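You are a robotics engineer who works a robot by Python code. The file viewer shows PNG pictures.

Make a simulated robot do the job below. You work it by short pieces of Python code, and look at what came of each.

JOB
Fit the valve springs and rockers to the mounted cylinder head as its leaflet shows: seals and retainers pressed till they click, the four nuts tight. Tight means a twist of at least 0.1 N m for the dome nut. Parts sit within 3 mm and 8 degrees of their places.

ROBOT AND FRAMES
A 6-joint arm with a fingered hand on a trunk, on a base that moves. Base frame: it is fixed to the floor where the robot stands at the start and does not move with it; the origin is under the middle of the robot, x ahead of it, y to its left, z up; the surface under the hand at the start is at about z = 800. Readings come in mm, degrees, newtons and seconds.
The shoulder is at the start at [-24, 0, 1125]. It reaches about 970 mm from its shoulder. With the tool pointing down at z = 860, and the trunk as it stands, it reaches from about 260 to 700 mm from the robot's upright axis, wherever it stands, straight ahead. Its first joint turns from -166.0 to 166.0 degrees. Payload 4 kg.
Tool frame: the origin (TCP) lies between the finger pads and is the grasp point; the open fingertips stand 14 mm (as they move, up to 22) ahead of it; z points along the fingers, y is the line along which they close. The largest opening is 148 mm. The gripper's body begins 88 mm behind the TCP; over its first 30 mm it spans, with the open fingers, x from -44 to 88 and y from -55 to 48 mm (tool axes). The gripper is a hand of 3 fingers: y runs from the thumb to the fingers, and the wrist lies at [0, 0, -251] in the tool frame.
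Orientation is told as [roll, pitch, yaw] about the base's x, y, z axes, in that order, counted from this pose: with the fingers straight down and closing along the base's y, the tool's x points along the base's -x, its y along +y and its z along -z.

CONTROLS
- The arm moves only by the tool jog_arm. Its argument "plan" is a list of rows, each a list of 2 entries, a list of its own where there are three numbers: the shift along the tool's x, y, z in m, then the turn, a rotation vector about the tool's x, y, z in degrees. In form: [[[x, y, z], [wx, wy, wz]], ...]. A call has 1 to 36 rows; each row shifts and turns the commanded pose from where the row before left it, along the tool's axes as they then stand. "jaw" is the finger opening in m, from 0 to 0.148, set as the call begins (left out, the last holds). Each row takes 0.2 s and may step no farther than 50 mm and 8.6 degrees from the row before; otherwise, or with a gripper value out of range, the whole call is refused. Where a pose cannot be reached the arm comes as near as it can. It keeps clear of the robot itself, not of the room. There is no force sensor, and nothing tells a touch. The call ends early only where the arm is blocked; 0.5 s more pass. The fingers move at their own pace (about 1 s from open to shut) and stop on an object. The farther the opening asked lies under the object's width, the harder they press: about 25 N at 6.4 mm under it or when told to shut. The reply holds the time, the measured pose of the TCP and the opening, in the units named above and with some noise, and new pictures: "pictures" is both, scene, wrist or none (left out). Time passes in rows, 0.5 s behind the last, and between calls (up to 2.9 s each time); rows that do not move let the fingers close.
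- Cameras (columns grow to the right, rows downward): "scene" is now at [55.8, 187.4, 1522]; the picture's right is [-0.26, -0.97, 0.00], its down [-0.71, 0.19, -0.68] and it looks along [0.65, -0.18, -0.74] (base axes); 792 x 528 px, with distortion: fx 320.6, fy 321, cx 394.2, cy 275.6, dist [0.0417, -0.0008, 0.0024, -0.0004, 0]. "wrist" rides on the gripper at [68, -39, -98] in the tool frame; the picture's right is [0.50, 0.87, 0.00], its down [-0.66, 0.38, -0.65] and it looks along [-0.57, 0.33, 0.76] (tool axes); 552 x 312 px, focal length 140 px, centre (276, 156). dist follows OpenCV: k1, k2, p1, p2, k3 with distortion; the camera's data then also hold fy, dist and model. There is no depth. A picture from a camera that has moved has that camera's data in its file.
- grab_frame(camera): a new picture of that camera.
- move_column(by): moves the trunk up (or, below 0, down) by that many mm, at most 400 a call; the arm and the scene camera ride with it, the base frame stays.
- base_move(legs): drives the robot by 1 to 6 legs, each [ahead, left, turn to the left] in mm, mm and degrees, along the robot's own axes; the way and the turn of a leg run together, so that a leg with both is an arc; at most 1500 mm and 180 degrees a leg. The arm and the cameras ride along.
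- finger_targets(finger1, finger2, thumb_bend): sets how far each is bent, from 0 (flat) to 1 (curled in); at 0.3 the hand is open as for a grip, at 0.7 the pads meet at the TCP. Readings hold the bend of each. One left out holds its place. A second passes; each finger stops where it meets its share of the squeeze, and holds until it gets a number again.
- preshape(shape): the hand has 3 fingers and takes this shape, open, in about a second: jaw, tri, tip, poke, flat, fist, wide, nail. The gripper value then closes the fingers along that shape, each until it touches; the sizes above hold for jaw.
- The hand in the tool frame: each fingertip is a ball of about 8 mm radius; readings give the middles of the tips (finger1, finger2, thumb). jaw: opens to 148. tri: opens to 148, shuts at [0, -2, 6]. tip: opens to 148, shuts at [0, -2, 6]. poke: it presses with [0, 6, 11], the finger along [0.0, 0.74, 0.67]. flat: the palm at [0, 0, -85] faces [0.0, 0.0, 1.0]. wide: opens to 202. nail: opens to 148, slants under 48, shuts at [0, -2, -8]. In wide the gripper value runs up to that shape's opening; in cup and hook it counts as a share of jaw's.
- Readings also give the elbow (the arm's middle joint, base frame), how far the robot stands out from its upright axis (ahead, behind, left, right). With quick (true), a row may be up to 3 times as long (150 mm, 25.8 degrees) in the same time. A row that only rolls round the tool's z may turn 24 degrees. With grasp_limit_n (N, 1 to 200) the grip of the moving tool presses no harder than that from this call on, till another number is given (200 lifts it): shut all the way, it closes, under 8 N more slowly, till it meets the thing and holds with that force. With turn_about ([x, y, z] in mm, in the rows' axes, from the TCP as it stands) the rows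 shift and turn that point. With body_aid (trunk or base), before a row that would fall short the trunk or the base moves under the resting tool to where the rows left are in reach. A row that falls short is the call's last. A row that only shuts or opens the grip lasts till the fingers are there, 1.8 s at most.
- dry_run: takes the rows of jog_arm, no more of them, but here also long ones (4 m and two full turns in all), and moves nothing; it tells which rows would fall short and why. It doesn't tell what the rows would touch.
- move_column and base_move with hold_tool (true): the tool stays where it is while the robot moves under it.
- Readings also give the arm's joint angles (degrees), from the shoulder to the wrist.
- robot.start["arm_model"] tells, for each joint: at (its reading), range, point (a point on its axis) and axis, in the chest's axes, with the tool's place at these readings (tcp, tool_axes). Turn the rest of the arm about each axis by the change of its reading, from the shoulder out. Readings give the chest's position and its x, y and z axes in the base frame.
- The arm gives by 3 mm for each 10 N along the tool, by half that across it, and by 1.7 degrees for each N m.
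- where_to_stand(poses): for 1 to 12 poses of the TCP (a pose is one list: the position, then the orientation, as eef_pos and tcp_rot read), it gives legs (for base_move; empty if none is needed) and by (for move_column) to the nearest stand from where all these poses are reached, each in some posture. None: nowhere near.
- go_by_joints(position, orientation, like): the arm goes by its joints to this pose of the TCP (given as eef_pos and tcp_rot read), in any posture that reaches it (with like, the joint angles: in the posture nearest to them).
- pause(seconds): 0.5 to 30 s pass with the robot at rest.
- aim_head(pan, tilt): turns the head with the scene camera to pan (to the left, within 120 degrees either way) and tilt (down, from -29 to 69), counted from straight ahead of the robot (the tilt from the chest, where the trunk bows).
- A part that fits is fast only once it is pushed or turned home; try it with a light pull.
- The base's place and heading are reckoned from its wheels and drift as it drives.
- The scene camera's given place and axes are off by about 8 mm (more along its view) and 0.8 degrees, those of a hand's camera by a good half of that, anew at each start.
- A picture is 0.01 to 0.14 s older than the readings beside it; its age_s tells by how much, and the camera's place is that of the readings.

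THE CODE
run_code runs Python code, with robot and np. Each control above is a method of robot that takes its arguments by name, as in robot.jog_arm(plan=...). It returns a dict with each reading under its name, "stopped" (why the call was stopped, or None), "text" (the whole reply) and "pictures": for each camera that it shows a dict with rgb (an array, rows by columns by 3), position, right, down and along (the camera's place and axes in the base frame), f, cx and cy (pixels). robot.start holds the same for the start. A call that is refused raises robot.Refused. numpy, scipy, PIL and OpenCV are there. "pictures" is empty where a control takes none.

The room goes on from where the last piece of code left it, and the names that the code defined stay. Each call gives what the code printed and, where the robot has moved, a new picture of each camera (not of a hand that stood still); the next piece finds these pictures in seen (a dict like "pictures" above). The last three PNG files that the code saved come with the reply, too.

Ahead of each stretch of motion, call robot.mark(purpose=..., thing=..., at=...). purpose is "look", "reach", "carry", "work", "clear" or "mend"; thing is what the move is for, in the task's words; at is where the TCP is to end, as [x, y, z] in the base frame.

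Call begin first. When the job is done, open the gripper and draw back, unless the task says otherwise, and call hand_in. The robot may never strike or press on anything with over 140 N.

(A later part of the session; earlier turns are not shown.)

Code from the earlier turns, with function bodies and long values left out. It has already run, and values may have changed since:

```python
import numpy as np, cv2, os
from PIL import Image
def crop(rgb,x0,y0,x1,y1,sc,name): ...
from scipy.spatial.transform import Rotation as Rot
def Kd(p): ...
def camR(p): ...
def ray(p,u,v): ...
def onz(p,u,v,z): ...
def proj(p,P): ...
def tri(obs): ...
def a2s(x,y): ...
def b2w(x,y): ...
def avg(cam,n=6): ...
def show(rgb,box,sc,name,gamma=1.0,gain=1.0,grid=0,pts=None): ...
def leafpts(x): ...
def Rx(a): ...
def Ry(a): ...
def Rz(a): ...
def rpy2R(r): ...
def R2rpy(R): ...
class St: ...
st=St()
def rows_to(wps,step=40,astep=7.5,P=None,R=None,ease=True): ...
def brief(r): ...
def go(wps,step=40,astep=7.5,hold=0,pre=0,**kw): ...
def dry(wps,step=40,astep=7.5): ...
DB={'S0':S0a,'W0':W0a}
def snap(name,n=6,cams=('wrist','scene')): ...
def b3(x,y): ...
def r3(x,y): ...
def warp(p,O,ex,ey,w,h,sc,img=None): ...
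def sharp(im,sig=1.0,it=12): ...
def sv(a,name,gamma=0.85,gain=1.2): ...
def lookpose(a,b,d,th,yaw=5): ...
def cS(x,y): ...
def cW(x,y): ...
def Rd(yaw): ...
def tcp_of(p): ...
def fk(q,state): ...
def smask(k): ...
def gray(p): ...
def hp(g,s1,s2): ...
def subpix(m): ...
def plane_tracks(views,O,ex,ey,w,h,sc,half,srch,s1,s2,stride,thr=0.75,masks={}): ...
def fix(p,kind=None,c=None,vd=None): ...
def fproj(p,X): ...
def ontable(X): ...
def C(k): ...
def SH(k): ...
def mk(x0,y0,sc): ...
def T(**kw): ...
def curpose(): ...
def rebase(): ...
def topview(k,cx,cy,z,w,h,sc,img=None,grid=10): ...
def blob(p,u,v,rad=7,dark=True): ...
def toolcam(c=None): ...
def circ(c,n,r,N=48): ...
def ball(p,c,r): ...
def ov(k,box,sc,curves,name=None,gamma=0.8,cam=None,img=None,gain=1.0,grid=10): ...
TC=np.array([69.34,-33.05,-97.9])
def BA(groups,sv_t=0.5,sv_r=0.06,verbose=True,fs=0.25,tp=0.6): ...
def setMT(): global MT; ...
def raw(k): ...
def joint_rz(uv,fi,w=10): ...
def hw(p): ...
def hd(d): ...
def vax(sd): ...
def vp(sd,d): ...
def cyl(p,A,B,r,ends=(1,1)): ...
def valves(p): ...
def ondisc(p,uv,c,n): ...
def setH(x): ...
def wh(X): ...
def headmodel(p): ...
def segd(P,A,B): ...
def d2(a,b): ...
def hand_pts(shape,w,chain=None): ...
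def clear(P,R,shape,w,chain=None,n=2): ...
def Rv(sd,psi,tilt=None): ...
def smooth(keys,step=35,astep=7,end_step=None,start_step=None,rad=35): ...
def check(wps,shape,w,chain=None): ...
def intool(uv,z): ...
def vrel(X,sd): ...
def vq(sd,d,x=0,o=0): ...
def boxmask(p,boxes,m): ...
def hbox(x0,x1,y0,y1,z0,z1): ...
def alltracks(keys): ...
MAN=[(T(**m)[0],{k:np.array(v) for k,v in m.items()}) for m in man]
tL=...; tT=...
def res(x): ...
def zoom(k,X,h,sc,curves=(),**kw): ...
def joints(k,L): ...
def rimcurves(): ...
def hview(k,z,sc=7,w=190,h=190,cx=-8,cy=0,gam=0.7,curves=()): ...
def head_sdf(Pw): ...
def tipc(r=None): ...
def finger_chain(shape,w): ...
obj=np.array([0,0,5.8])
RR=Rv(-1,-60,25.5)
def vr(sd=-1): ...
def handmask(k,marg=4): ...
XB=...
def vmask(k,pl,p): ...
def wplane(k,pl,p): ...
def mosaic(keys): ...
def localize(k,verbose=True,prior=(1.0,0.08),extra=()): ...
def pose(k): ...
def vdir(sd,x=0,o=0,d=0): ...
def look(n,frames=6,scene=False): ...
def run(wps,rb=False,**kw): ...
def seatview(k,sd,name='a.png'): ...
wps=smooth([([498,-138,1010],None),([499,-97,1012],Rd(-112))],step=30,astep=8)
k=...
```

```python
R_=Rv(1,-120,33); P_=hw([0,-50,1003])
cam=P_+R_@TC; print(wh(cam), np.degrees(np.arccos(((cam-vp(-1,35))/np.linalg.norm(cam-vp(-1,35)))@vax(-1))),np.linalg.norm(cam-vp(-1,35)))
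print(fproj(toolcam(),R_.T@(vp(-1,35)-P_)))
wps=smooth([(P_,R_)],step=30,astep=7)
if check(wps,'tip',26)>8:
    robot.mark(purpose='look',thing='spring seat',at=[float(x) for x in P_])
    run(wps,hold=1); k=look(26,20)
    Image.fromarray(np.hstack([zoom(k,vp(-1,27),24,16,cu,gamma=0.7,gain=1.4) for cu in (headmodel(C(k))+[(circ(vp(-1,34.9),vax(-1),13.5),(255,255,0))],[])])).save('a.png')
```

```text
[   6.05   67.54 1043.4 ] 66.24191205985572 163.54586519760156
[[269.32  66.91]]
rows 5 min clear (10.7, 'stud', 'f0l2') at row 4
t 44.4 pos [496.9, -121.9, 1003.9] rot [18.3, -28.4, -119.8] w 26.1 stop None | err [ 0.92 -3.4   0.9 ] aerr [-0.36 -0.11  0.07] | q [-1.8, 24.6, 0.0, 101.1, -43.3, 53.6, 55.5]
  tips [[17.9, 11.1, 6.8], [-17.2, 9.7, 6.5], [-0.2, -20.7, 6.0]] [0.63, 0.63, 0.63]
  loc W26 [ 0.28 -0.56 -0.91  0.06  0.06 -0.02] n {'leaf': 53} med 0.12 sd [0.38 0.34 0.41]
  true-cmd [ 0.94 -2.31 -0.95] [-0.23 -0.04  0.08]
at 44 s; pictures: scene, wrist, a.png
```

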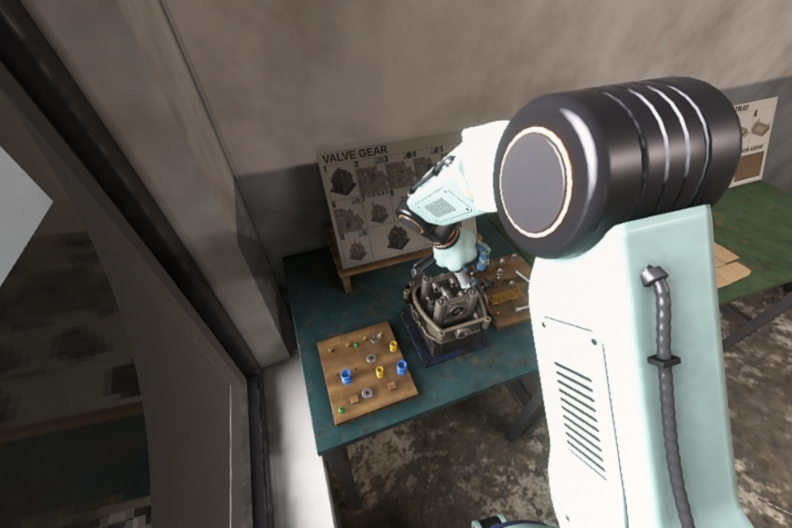

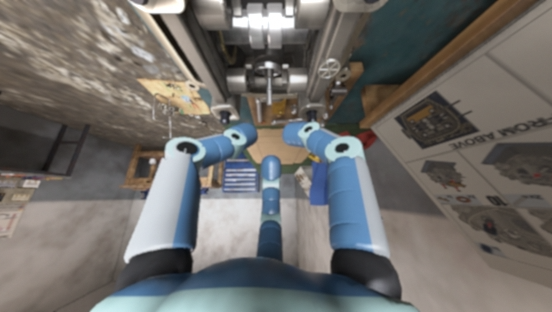

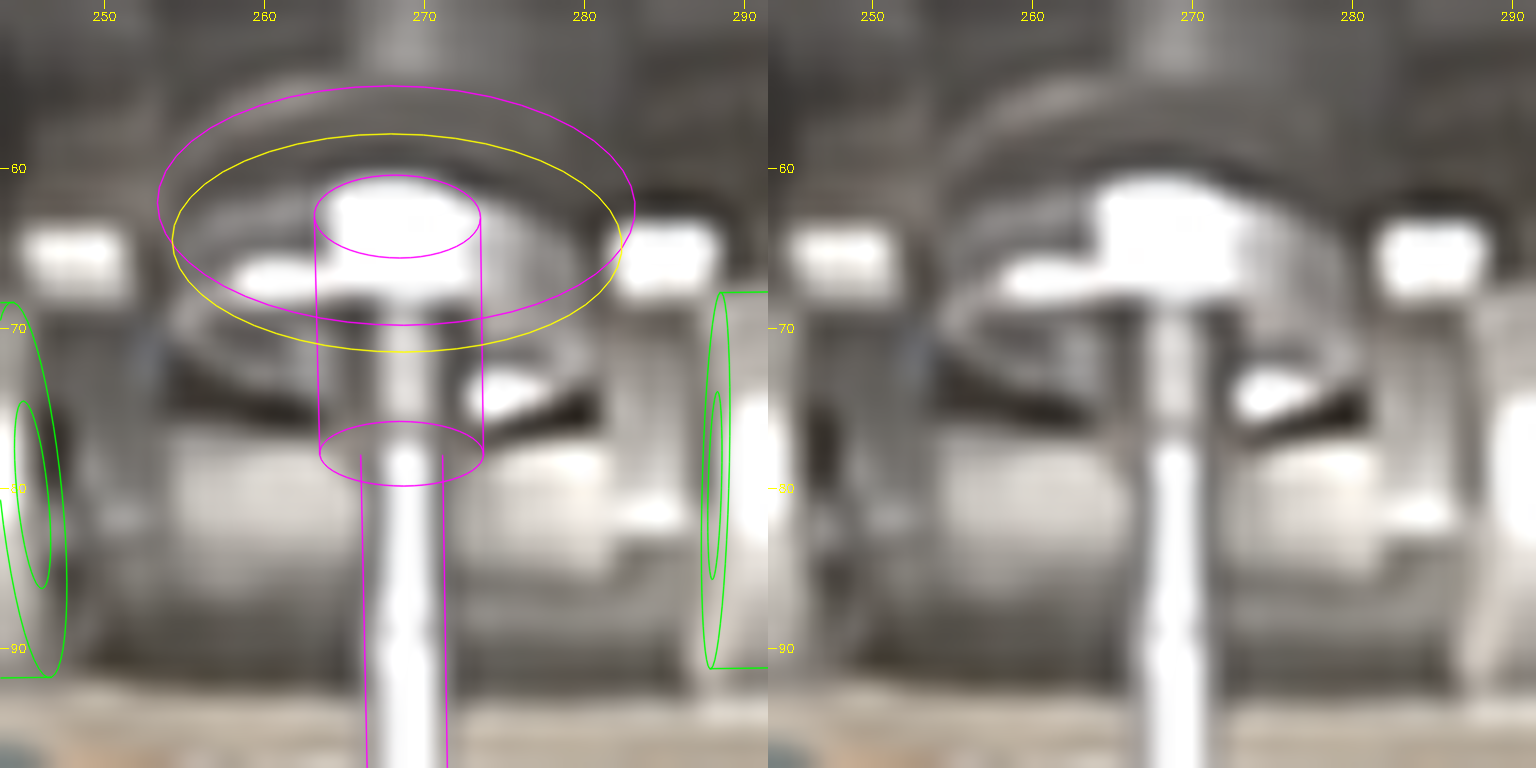

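```python
robot.mark(purpose='mend',thing='spring seat',at=[float(x) for x in vp(-1,24)])
RR=Rv(-1,-60,22); obj=np.array([0,0,6.2])
wps=smooth([(hw([0,-72,1010]),Rv(-1,-75,8)),(vq(-1,-22)-RR@obj,RR),(vq(-1,10,0,0)-RR@obj,RR)],step=25,astep=8,end_step=6)
if check(wps[:-4],'tip',26)>5:
    run(wps,hold=1); k=look(27); vr()
    ov(k,(235,100,315,180),15,headmodel(C(k))+[(circ(vp(-1,33),vax(-1),13.5),(255,255,0))],'a.png',gamma=0.6)
```

```text
rows 9 min clear (11.6, 'stud', 'f0l2') at row 0
t 47.6 pos [494.0, -121.9, 950.9] rot [11.4, 19.0, -53.4] w 26.1 stop None | err [-2.26 -0.02  1.61] aerr [ 0.04  0.06 -0.13] | q [22.7, 35.4, 0.0, 87.6, 25.2, 63.2, -71.6]
  tips [[17.9, 11.1, 6.8], [-17.2, 9.7, 6.5], [-0.2, -20.7, 6.0]] [0.63, 0.63, 0.63]
  loc W27 [-0.22  0.02 -0.18  0.01 -0.04  0.01] n {'rim': 1, 'table': 74, 'leaf': 47} med 0.15 sd [0.16 0.16 0.14]
  true-cmd [-2.54  0.81  1.7 ] [ 0.04  0.11 -0.12]
  valve-rel: cam [-2.47 -1.65  8.89] meas [-2.26 -0.84  8.61] tipcentre [ 0.77 -0.2   6.43] r 20.5
at 48 s; pictures: scene, wrist, a.png
```

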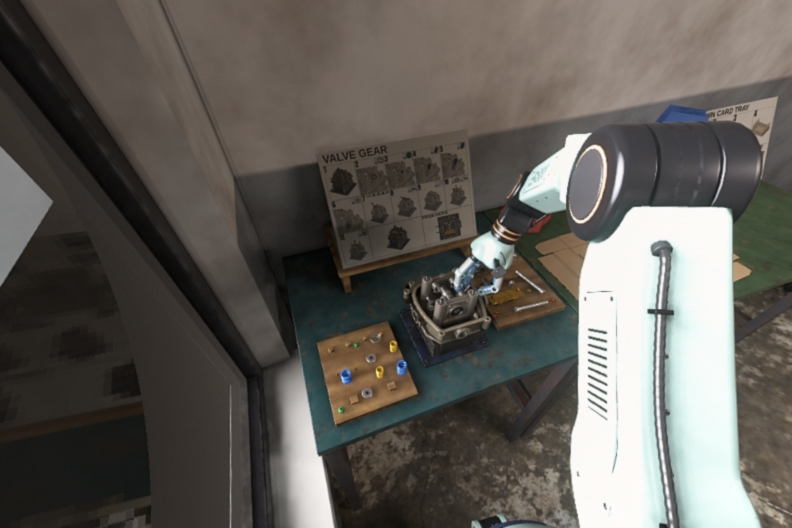

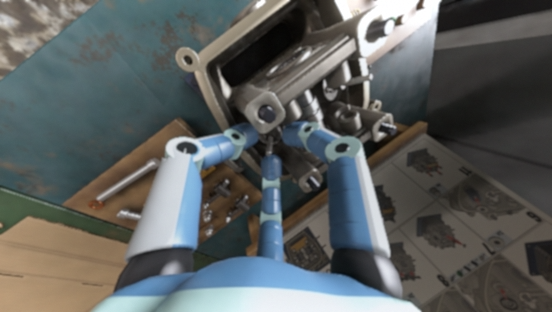

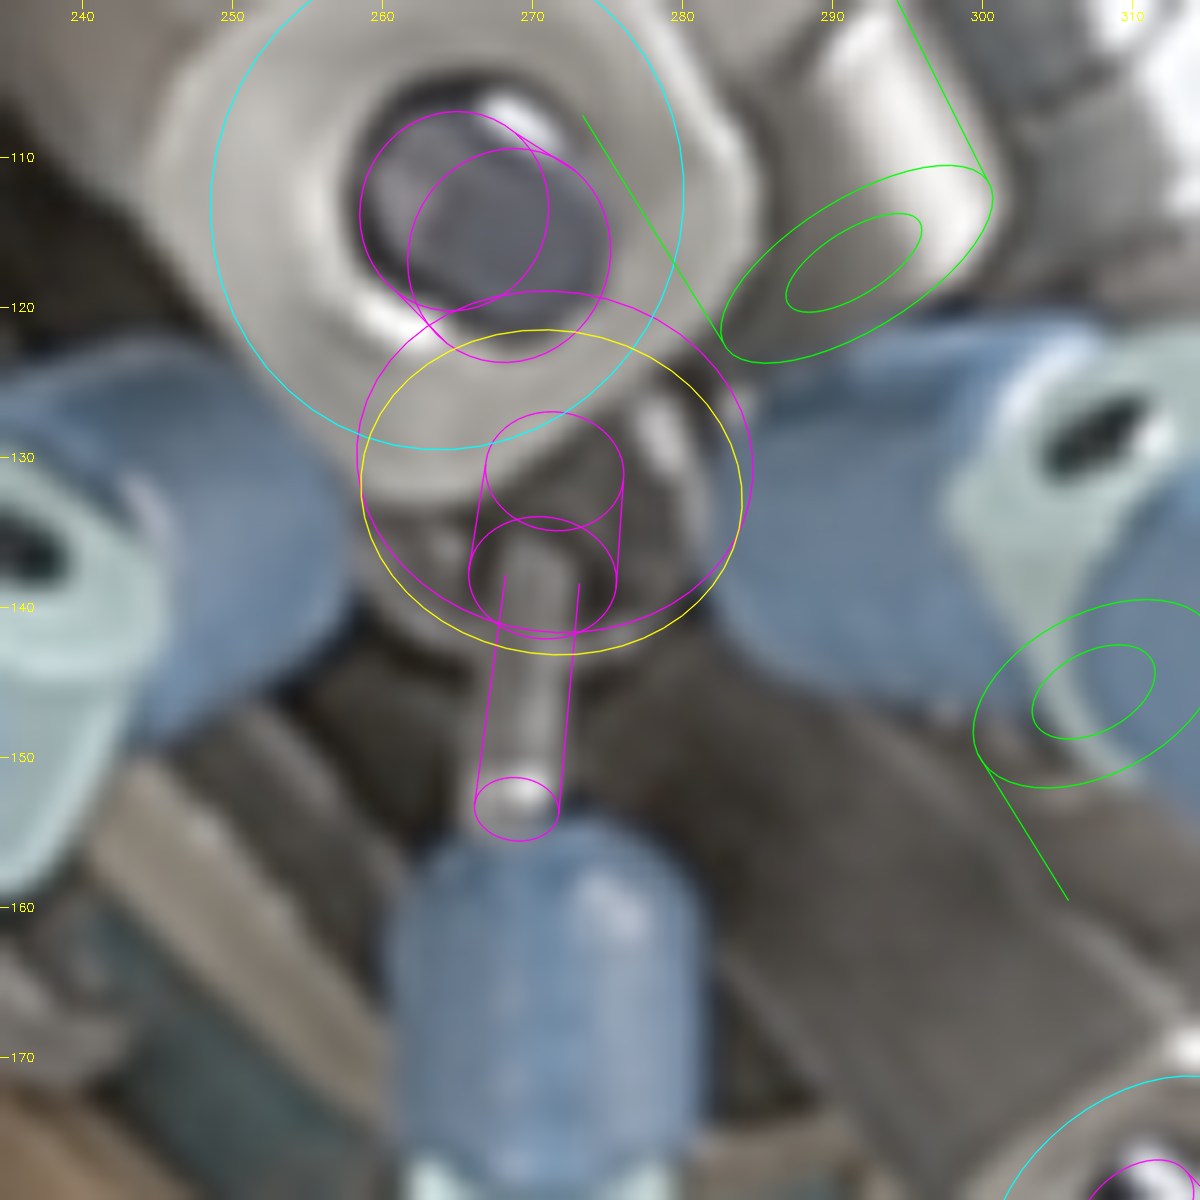

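```python
obj=np.array([0.4,-0.2,6.3])
wps=[(vq(-1,d,-0.2,o_)-RR@obj,RR,50) for d,o_ in ((15,0),(21,0.8),(26,1.0),(29.5,1.0))]
run(wps,hold=1); cmd=(st.P.copy(),st.R.copy()); k=look(28); vr()
ov(k,(235,110,315,190),15,headmodel(C(k))+[(circ(vp(-1,33),vax(-1),13.5),(255,255,0))],'a.png',gamma=0.6)
```

```text
t 48.8 pos [497.0, -116.5, 931.2] rot [11.4, 18.9, -53.5] w 26.1 stop None | err [ 1.15 -1.61  0.03] aerr [-0.04 -0.   -0.23] | q [22.0, 37.2, 0.0, 87.9, 25.8, 60.9, -72.1]
  tips [[17.9, 11.1, 6.8], [-16.7, 11.0, 5.9], [-0.2, -20.7, 6.0]] [0.63, 0.64, 0.63]
  loc W28 [-0.58 -0.36 -0.4   0.03  0.    0.02] n {'rim': 1, 'table': 39, 'leaf': 41} med 0.12 sd [0.16 0.16 0.15]
  true-cmd [ 0.88 -0.66  0.59] [-0.01  0.02 -0.12]
  valve-rel: cam [ 0.63  1.41 28.66] meas [ 0.82  2.54 28.76] tipcentre [ 0.63 -0.12  6.23] r 20.6
at 49 s; pictures: scene, wrist, a.png
```

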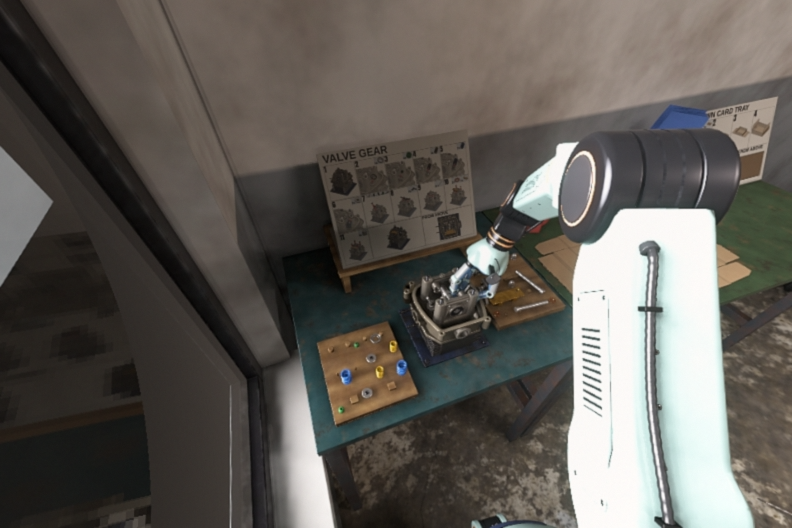

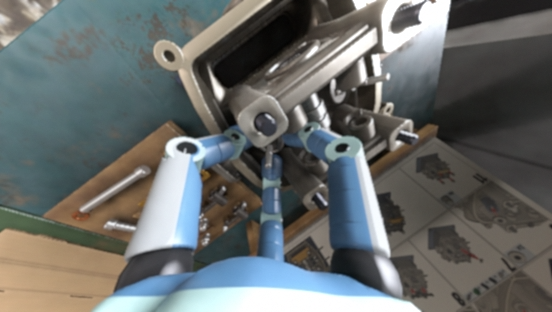

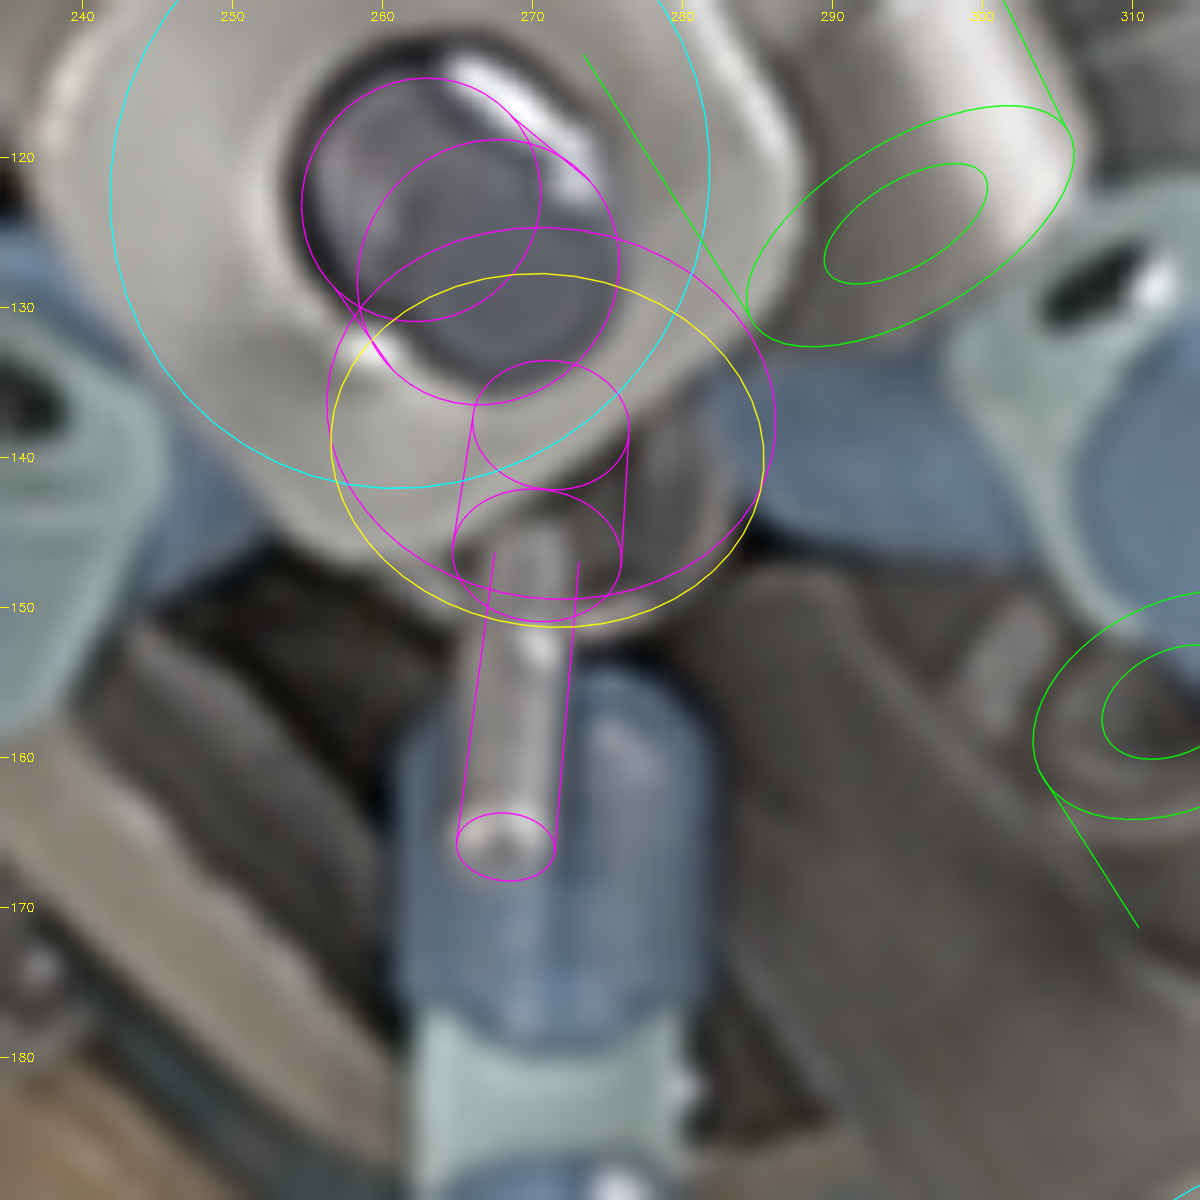

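```python
wps=[(vq(-1,d,x_,o_)-RR@obj,st.R,50) for d,x_,o_ in ((29.5,0.2,0.4),(30,-0.1,-0.7),(30.2,-0.3,-1.8),(30.4,-0.3,-2.8))]
run(wps,hold=1); cmd=(st.P.copy(),st.R.copy()); k=look(29); vr()
ov(k,(235,110,315,190),15,headmodel(C(k))+[(circ(vp(-1,33),vax(-1),13.5),(255,255,0))],'a.png',gamma=0.6)
```

```text
t 49.8 pos [495.9, -112.5, 930.1] rot [11.3, 18.9, -53.5] w 26.2 stop None | err [ 0.47 -1.42 -1.85] aerr [-0.08  0.05 -0.07] | q [21.7, 36.9, 0.0, 88.6, 26.0, 60.5, -72.0]
  tips [[17.9, 11.1, 6.8], [-18.8, 10.5, 5.9], [-0.3, -22.7, 6.1]] [0.63, 0.63, 0.63]
  loc W29 [ 1.39 -0.89  0.26 -0.01  0.01  0.06] n {'rim': 1, 'table': 40, 'leaf': 38} med 0.11 sd [0.17 0.18 0.16]
  true-cmd [-0.74 -0.78 -1.4 ] [ 0.02  0.06 -0.03]
  valve-rel: cam [-1.11 -1.57 31.37] meas [ 0.05 -0.7  31.47] tipcentre [-0.26 -0.92  6.27] r 21.8
at 50 s; pictures: scene, wrist, a.png
```

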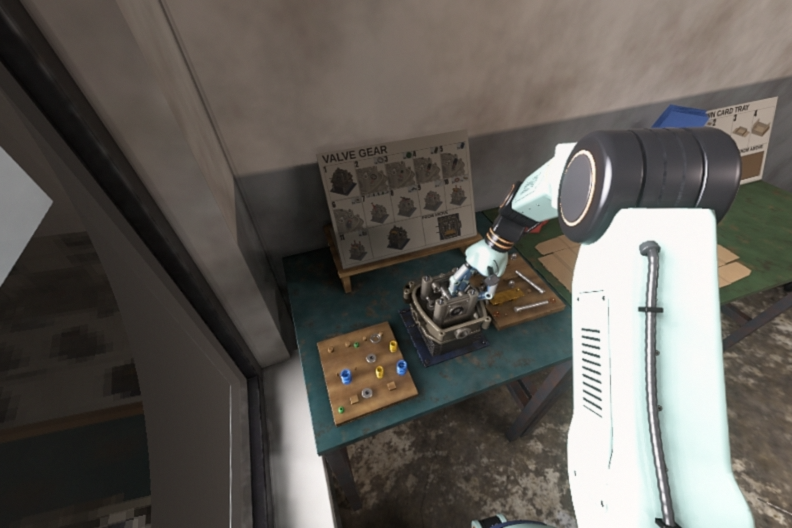

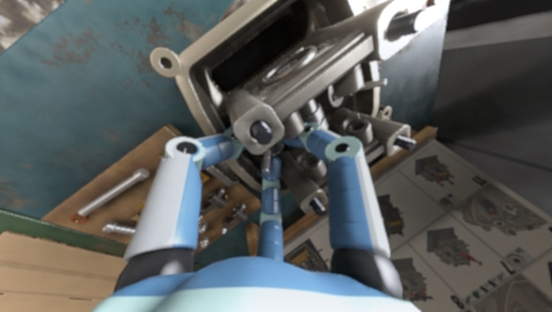

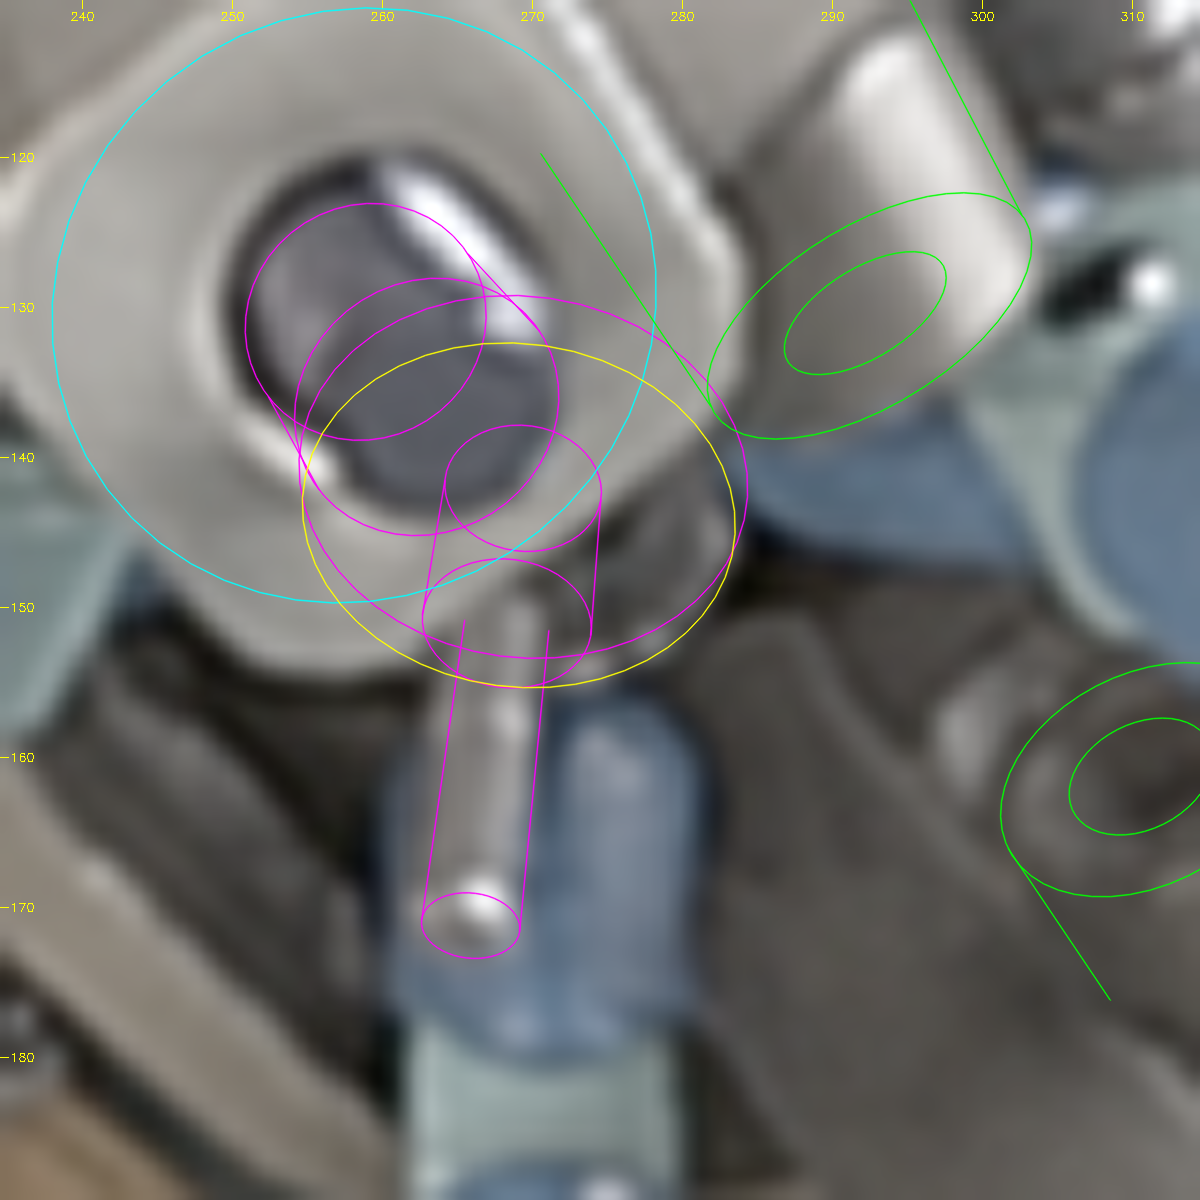

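```python
robot.mark(purpose='clear',thing='spring seat',at=[float(x) for x in vp(-1,-38)])
wps=[(vq(-1,d,-0.3,o_)-RR@obj,RR,50) for d,o_ in ((28,-0.3),(21,0.5),(10,0.5),(-3,0.5),(-17,0.5),(-31,0.5))]
run(wps,hold=1); k=look(30,14); vr()
def seatview(k,sd,name='a.png',d=33):
    Image.fromarray(np.hstack([zoom(k,vp(sd,30),22,17,cu,gamma=0.7,gain=1.4) for cu in (headmodel(C(k))+[(circ(vp(sd,d),vax(sd),13.5),(255,255,0))],[])])).save(name)
seatview(k,-1)
```

```text
t 51.7 pos [496.9, -137.6, 987.7] rot [11.4, 19.1, -52.9] w 26.0 stop None | err [-0.94  2.13  1.4 ] aerr [0.12 0.12 0.37] | q [24.3, 33.8, 0.0, 83.9, 23.9, 68.7, -70.9]
  tips [[17.9, 11.1, 6.8], [-18.5, 11.1, 6.6], [-0.3, -22.7, 6.1]] [0.63, 0.63, 0.63]
  loc W30 [ 0.37  0.53 -0.78 -0.08 -0.05 -0.03] n {'rim': 1, 'table': 92, 'leaf': 59} med 0.13 sd [0.16 0.17 0.14]
  true-cmd [-1.37  3.05  0.8 ] [0.03 0.11 0.38]
  valve-rel: cam [ -1.43  -2.7  -30.4 ] meas [ -1.09  -2.1  -31.35] tipcentre [-0.3 -0.9  6.5] r 21.8
at 52 s; pictures: scene, wrist, a.png
```

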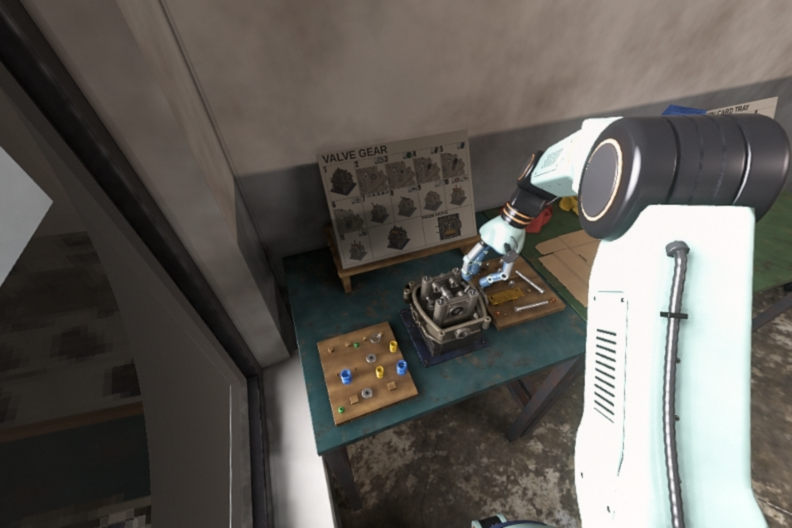

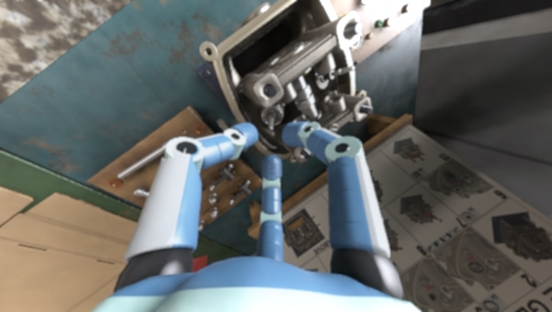

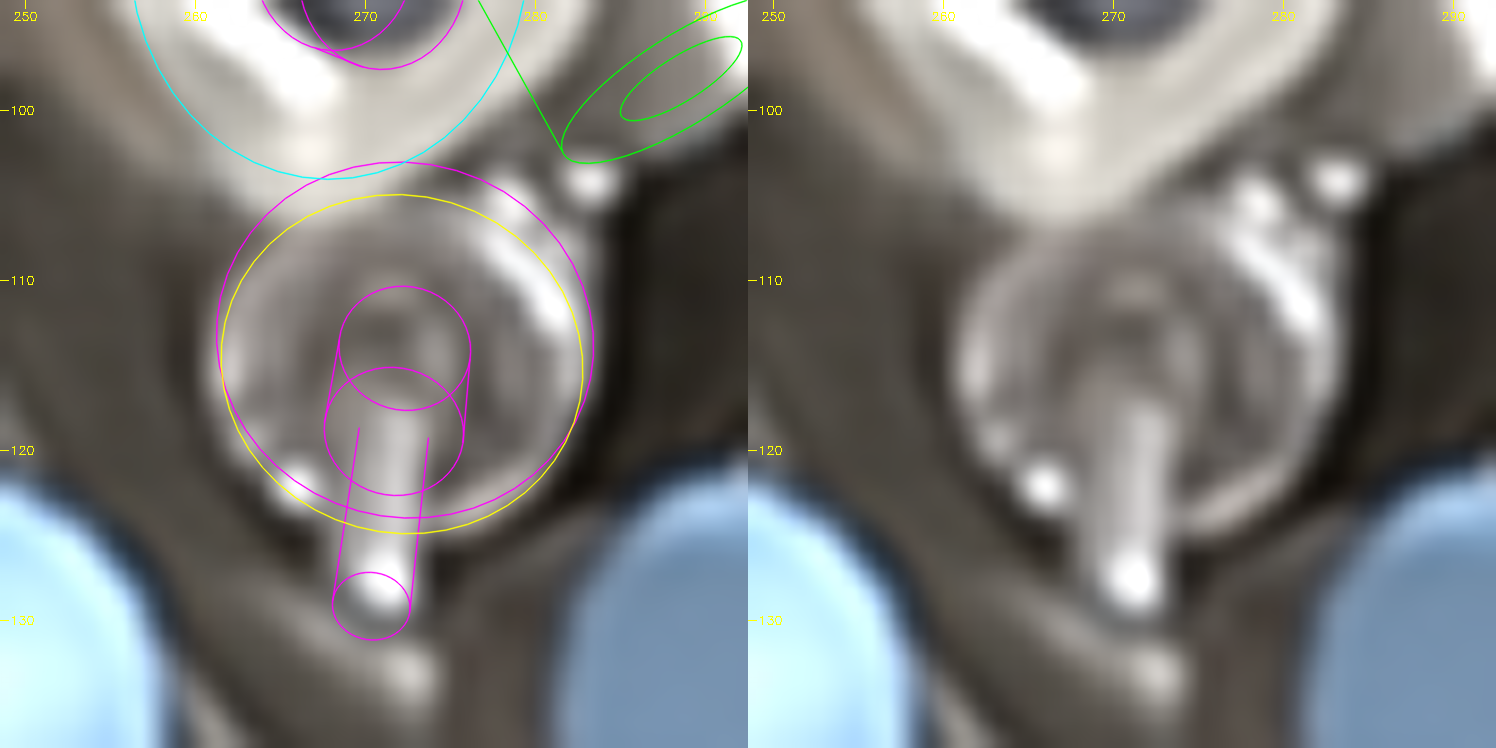

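```python
XB_=XB[len(tL)+len(tT):][:len(MAN)]; print(XB_)
seal1=XB_[3]; ZT=821.3
Rt=Rd(-22)
wps=smooth([([498,-140,1018],None),([492,60,1018],Rd(-32)),([seal1[0],seal1[1],950],Rt),([seal1[0],seal1[1],862],Rt)],step=40,end_step=14,rad=45)
if check(wps,'tip',26)>8:
    robot.mark(purpose='reach',thing='valve stem seal',at=[float(seal1[0]),float(seal1[1]),836])
    run(wps,jaw=0.022,hold=1); k=look(31,8)
    ov(k,(220,85,330,185),12,[circ([seal1[0],seal1[1],ZT],[0,0,1],6.5),circ([seal1[0],seal1[1],ZT+8],[0,0,1],5)],'a.png')
```

```text
[[478.98 206.52 823.33]
 [494.46 114.62 823.44]
 [440.79 138.12 829.89]
 [489.87 165.55 828.44]
 [525.   260.28 821.55]
 [539.64  71.43 821.13]]
rows 12 min clear (24.4, 'stud', 'f1l2') at row 3
t 54.7 pos [493.2, 161.1, 862.7] rot [0.0, -0.2, -22.3] w 21.7 stop None | err [ 3.33 -4.45  0.7 ] aerr [-0.08 -0.19 -0.3 ] | q [-17.5, 38.7, 0.0, 95.4, -3.7, 38.6, -47.5]
  tips [[16.0, 9.9, 6.5], [-16.3, 9.3, 6.3], [0.0, -19.0, 6.2]] [0.64, 0.64, 0.64]
  loc W31 [ 0.17  1.45 -0.47 -0.08 -0.02  0.05] n {'rim': 1, 'table': 11, 'leaf': 3} med 0.21 sd [0.3  0.31 0.27]
  true-cmd [ 2.61 -3.36  0.52] [-0.06 -0.27 -0.29]
at 55 s; pictures: scene, wrist, a.png
```

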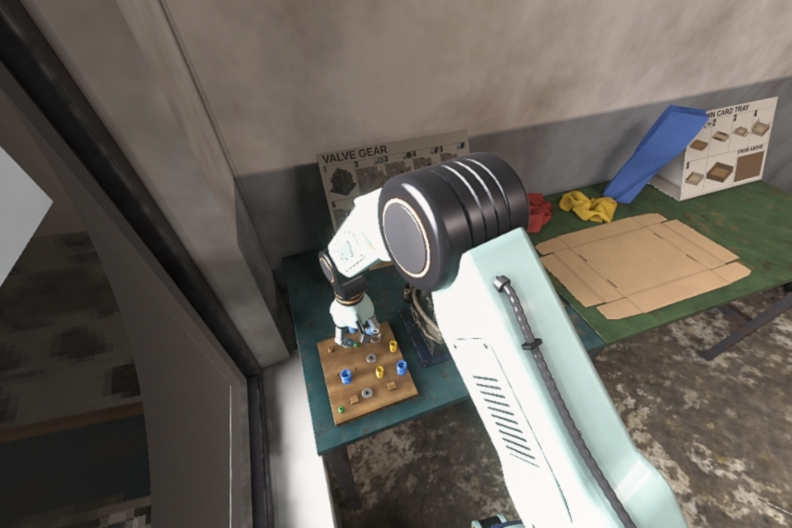

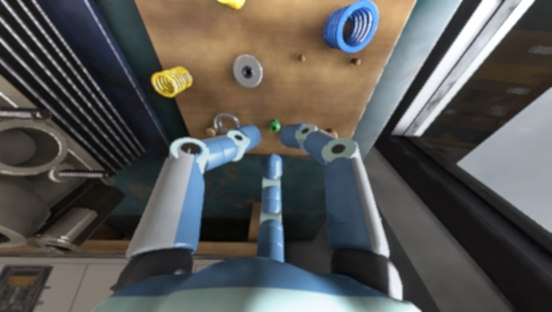

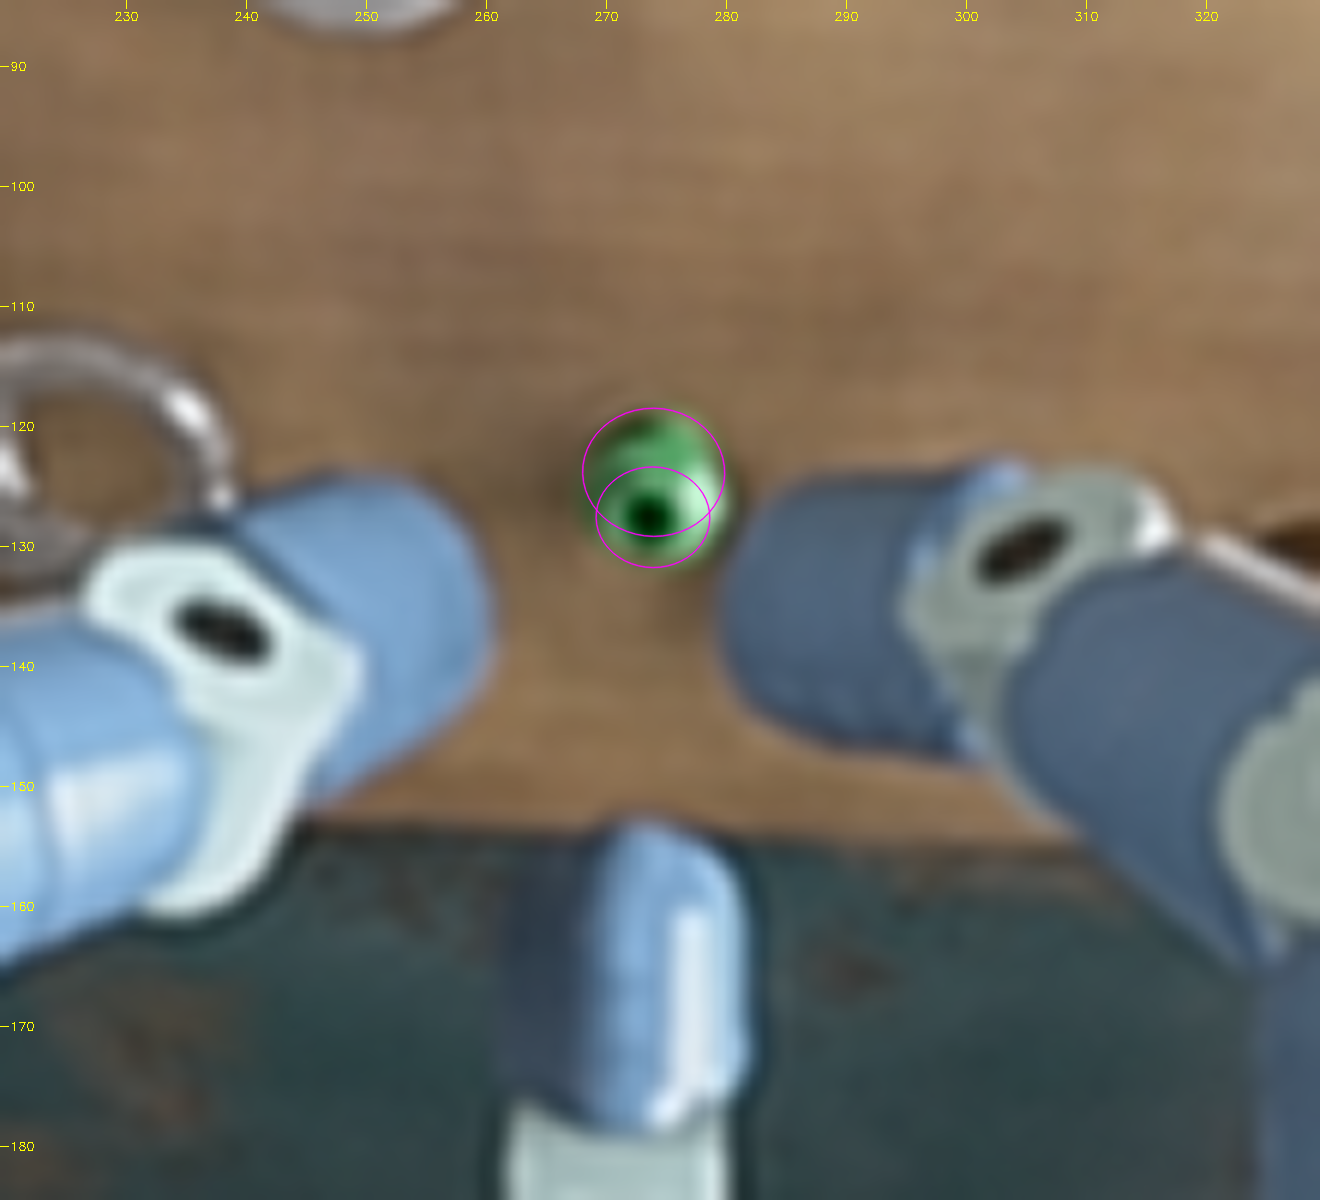

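```python
def look(n,frames=6,scene=False,gain=0.25,rb=True):
    snap(n,frames,cams=('wrist','scene') if scene else ('wrist',)); k='W%s'%n; localize(k); P,R=pose(k)
    rv=Rot.from_matrix(R@st.R.T).as_rotvec(); print('  true',P,'true-cmd',P-st.P,np.degrees(rv)); st.Pt,st.Rt=P,R
    if rb: st.P=P.copy(); st.R=Rot.from_rotvec(rv*gain).as_matrix()@st.R
    return k
def vr(sd=-1):
    c,rad=tipc(); print('  valve-rel: true',vrel(st.Pt+st.Rt@obj,sd),'cmd',vrel(st.P+st.R@obj,sd),'tipcentre',c,'r',round(rad,1))
def nl(): 
    return max(int(k[1:]) for k in DB if k[1:].isdigit())+1
s1=onz(C('W31'),273.7,127.6,829.3); print(s1)
st.R=Rd(-22)@Rot.from_rotvec(np.radians([0,0,0])).as_matrix() if False else st.R
tg=np.array([s1[0],s1[1],836.0])
run([(tg+[0,0,16],Rt,50),(tg+[0,0,7],Rt,50),(tg+[0,0,2],Rt,50),(tg,Rt,50)]); k=look(nl(),6)
ov(k,(235,110,305,170),18,[circ([s1[0],s1[1],ZT],[0,0,1],6.5),circ([s1[0],s1[1],ZT+8],[0,0,1],5)],'a.png')
```

```text
[489.78 165.31 829.3 ]
t 55.7 pos [490.5, 166.1, 835.9] rot [0.0, 0.4, -21.9] w 21.7 stop None | err [ 0.72  0.79 -0.1 ] aerr [0.15 0.37 0.1 ] | q [-17.7, 41.8, 0.0, 94.7, -3.5, 36.6, -47.8]
  tips [[16.0, 9.9, 6.5], [-16.3, 9.3, 6.3], [0.0, -19.0, 6.2]] [0.64, 0.64, 0.64]
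  loc W32 [-0.49  0.96 -0.63  0.02  0.02  0.03] n {'table': 10} med 0.37 sd [0.84 0.4  0.63]
  true [490.51 166.85 835.96] true-cmd [ 0.73  1.54 -0.04] [0.15 0.33 0.17]
at 56 s; pictures: scene, wrist, a.png
```

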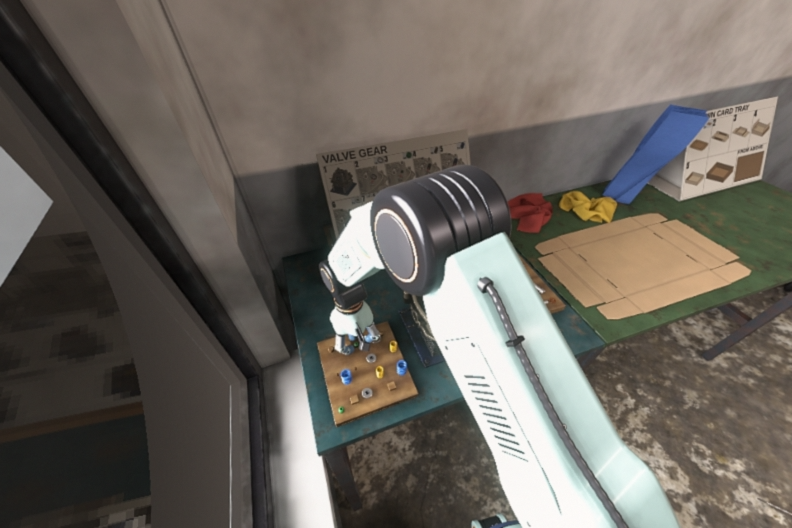

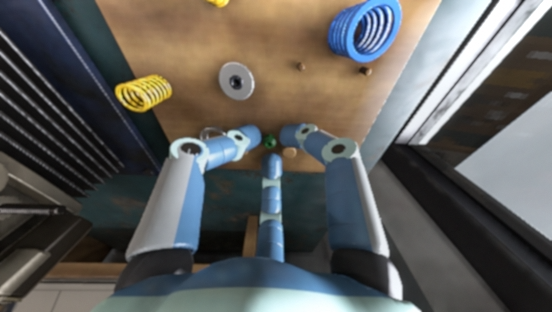

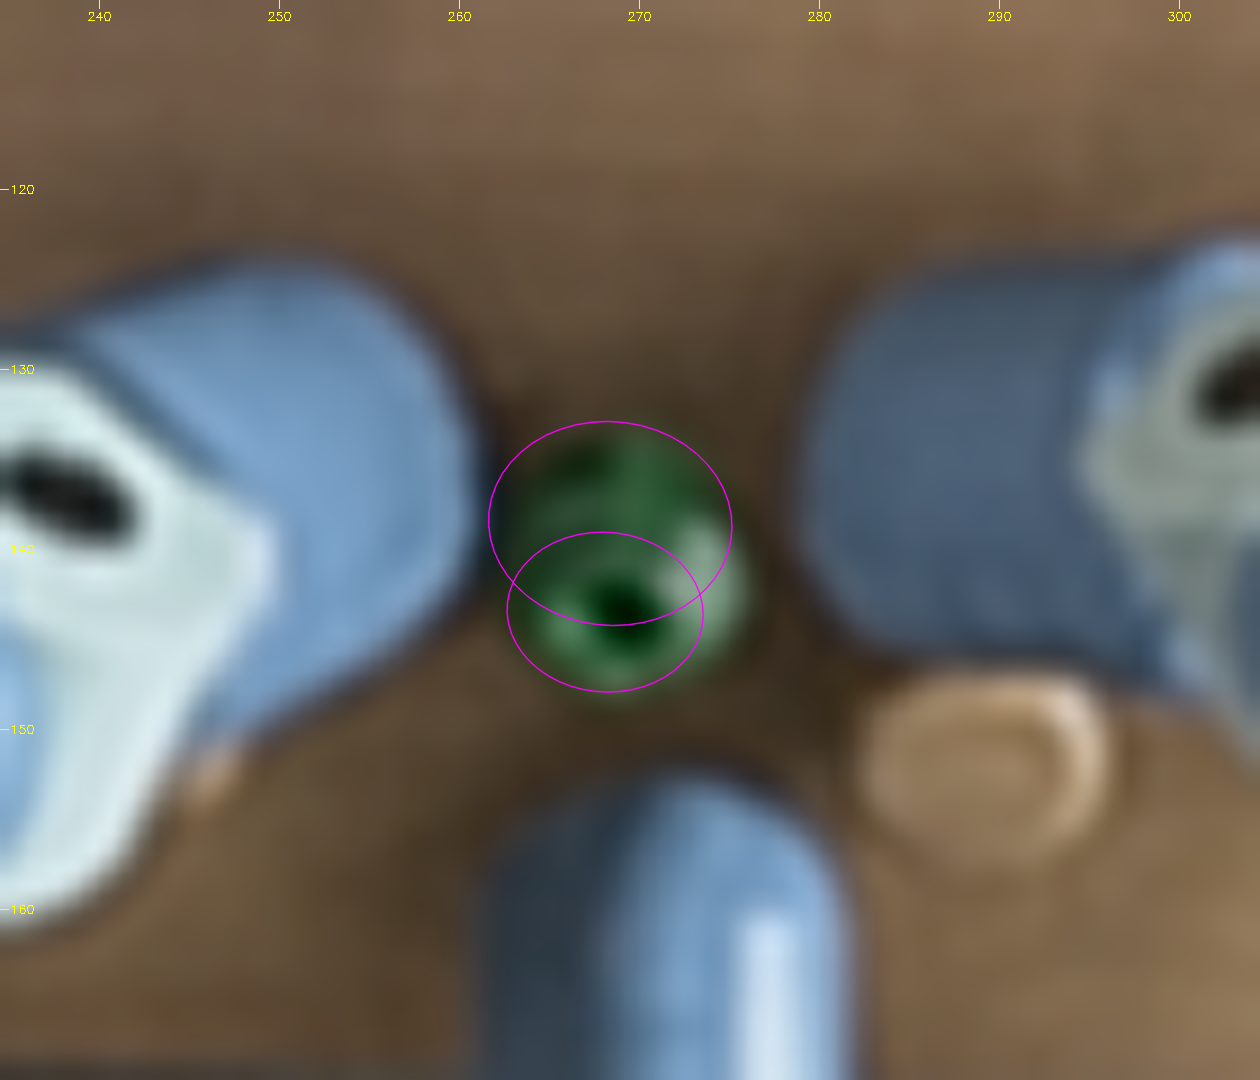

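```python
print(intool((269.1,143.6),836.0-829.3))
run([(st.P+[-0.3,-0.4,-0.3],st.R,50)],hold=2,jaw=0.0075); print(tipc()); k=look(nl(),6,rb=False)
ov(k,(235,110,305,170),18,[],'a.png',gamma=0.6)
```

```text
[ 0.49 -0.92  6.7 ]
t 56.8 pos [490.6, 166.0, 835.0] rot [0.1, 0.4, -21.9] w 12.0 stop None | err [ 0.39 -0.45 -0.66] aerr [0.21 0.25 0.06] | q [-17.7, 41.7, 0.0, 94.9, -3.5, 36.3, -47.8]
  tips [[7.2, 3.9, 2.5], [-7.4, 4.1, 3.1], [0.6, -5.4, 2.8]] [0.71, 0.71, 0.68]
(array([-0.13,  2.11,  2.8 ]), np.float64(7.542128271818277))
  loc W33 [ 0.29  0.92  0.22  0.01 -0.01  0.02] n {'table': 3} med 0.13 sd [0.87 0.48 0.66]
  true [490.05 165.98 835.99] true-cmd [-0.16 -0.47  0.33] [0.14 0.2  0.21]
at 57 s; pictures: scene, wrist, a.png
```

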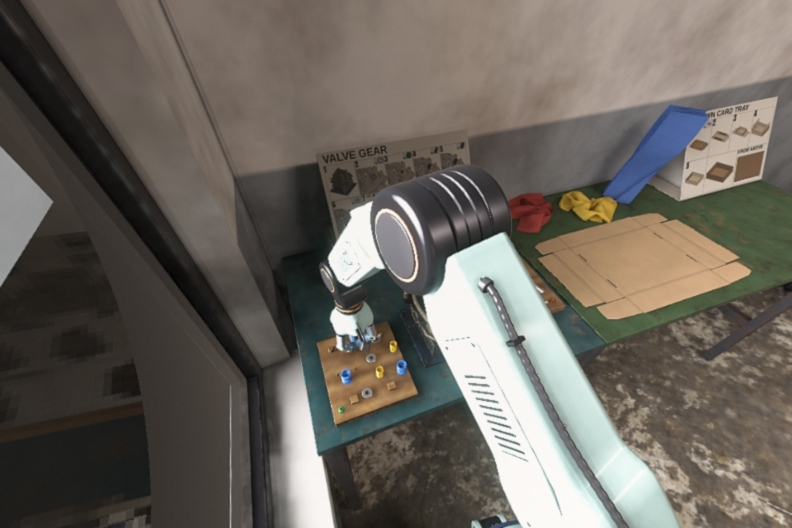

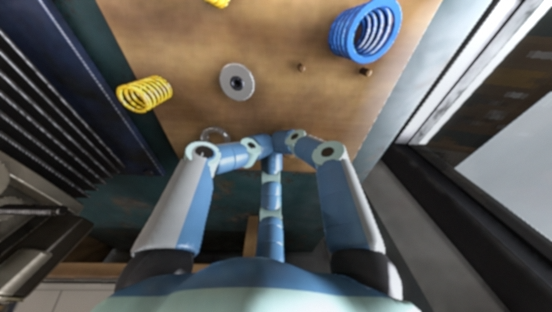

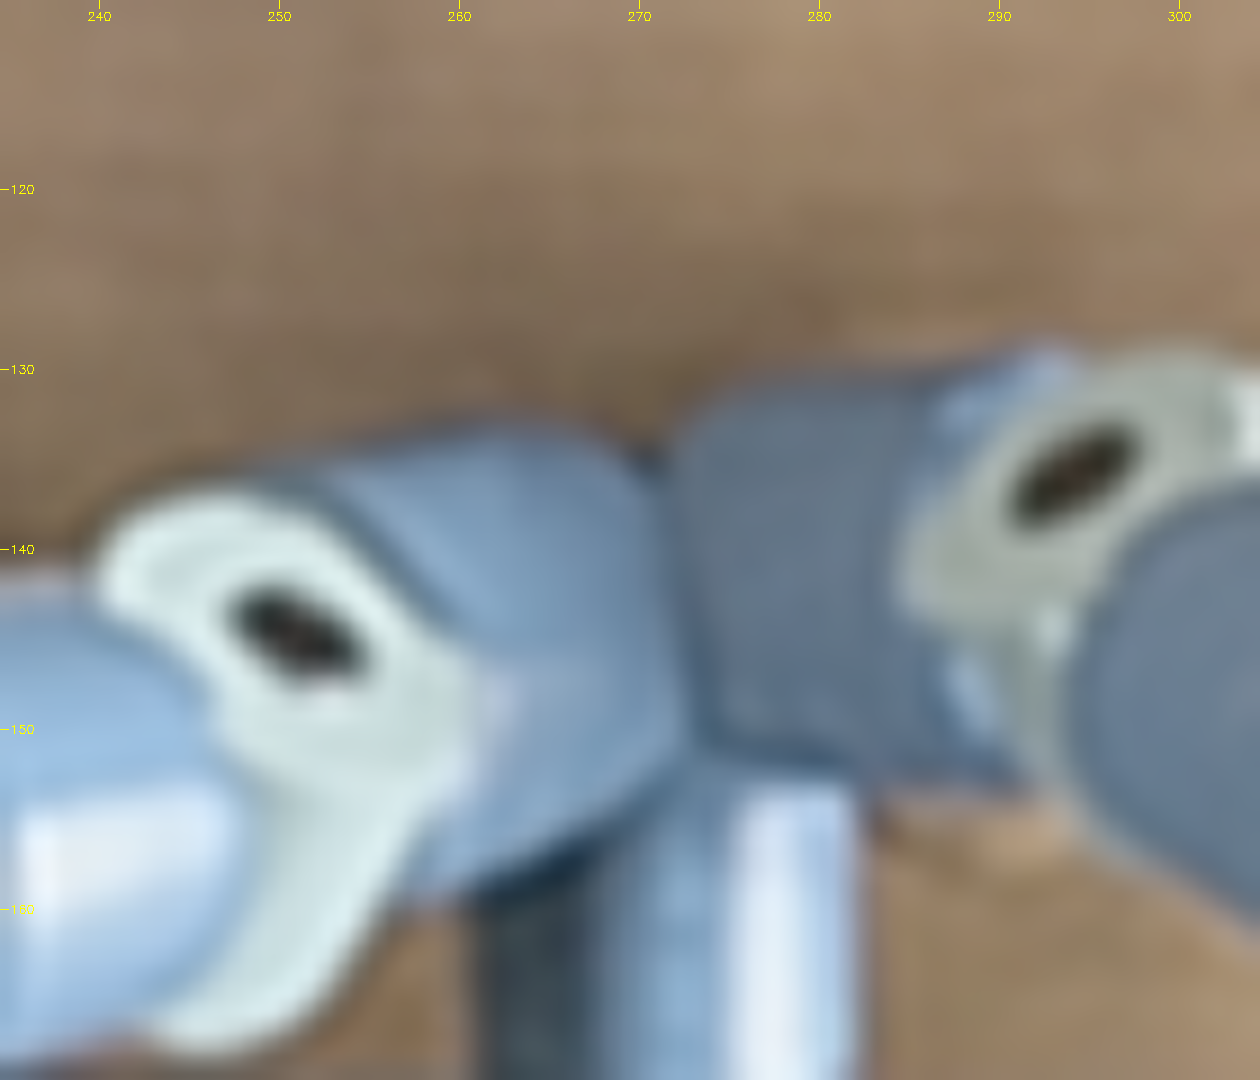

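```python
r=robot.pause(seconds=0.7); st.last=r; print(r['time_s'],r['eef_pos'],r['grip_width'],r['fingertips'],r['bend']); k=look(nl(),6,scene=True,rb=False)
ov(k,(235,110,305,170),14,[],'a.png',gamma=0.6)
ov('S'+k[1:],(325,320,385,365),18,[[[489.8,165.3,825]]],'b.png',gamma=0.7)
```

```text
57.5 [490.6, 166.1, 835.4] 10.5 [[7.0, 4.4, 4.0], [-7.4, 4.1, 3.1], [0.6, -5.4, 2.8]] [0.71, 0.71, 0.68]
  loc W34 [ 0.39  0.89  0.38  0.01 -0.01  0.02] n {'table': 3} med 0.1 sd [0.87 0.46 0.65]
  true [490.18 166.07 836.57] true-cmd [-0.02 -0.38  0.91] [0.16 0.18 0.2 ]
at 58 s; pictures: scene, wrist, a.png, b.png
```

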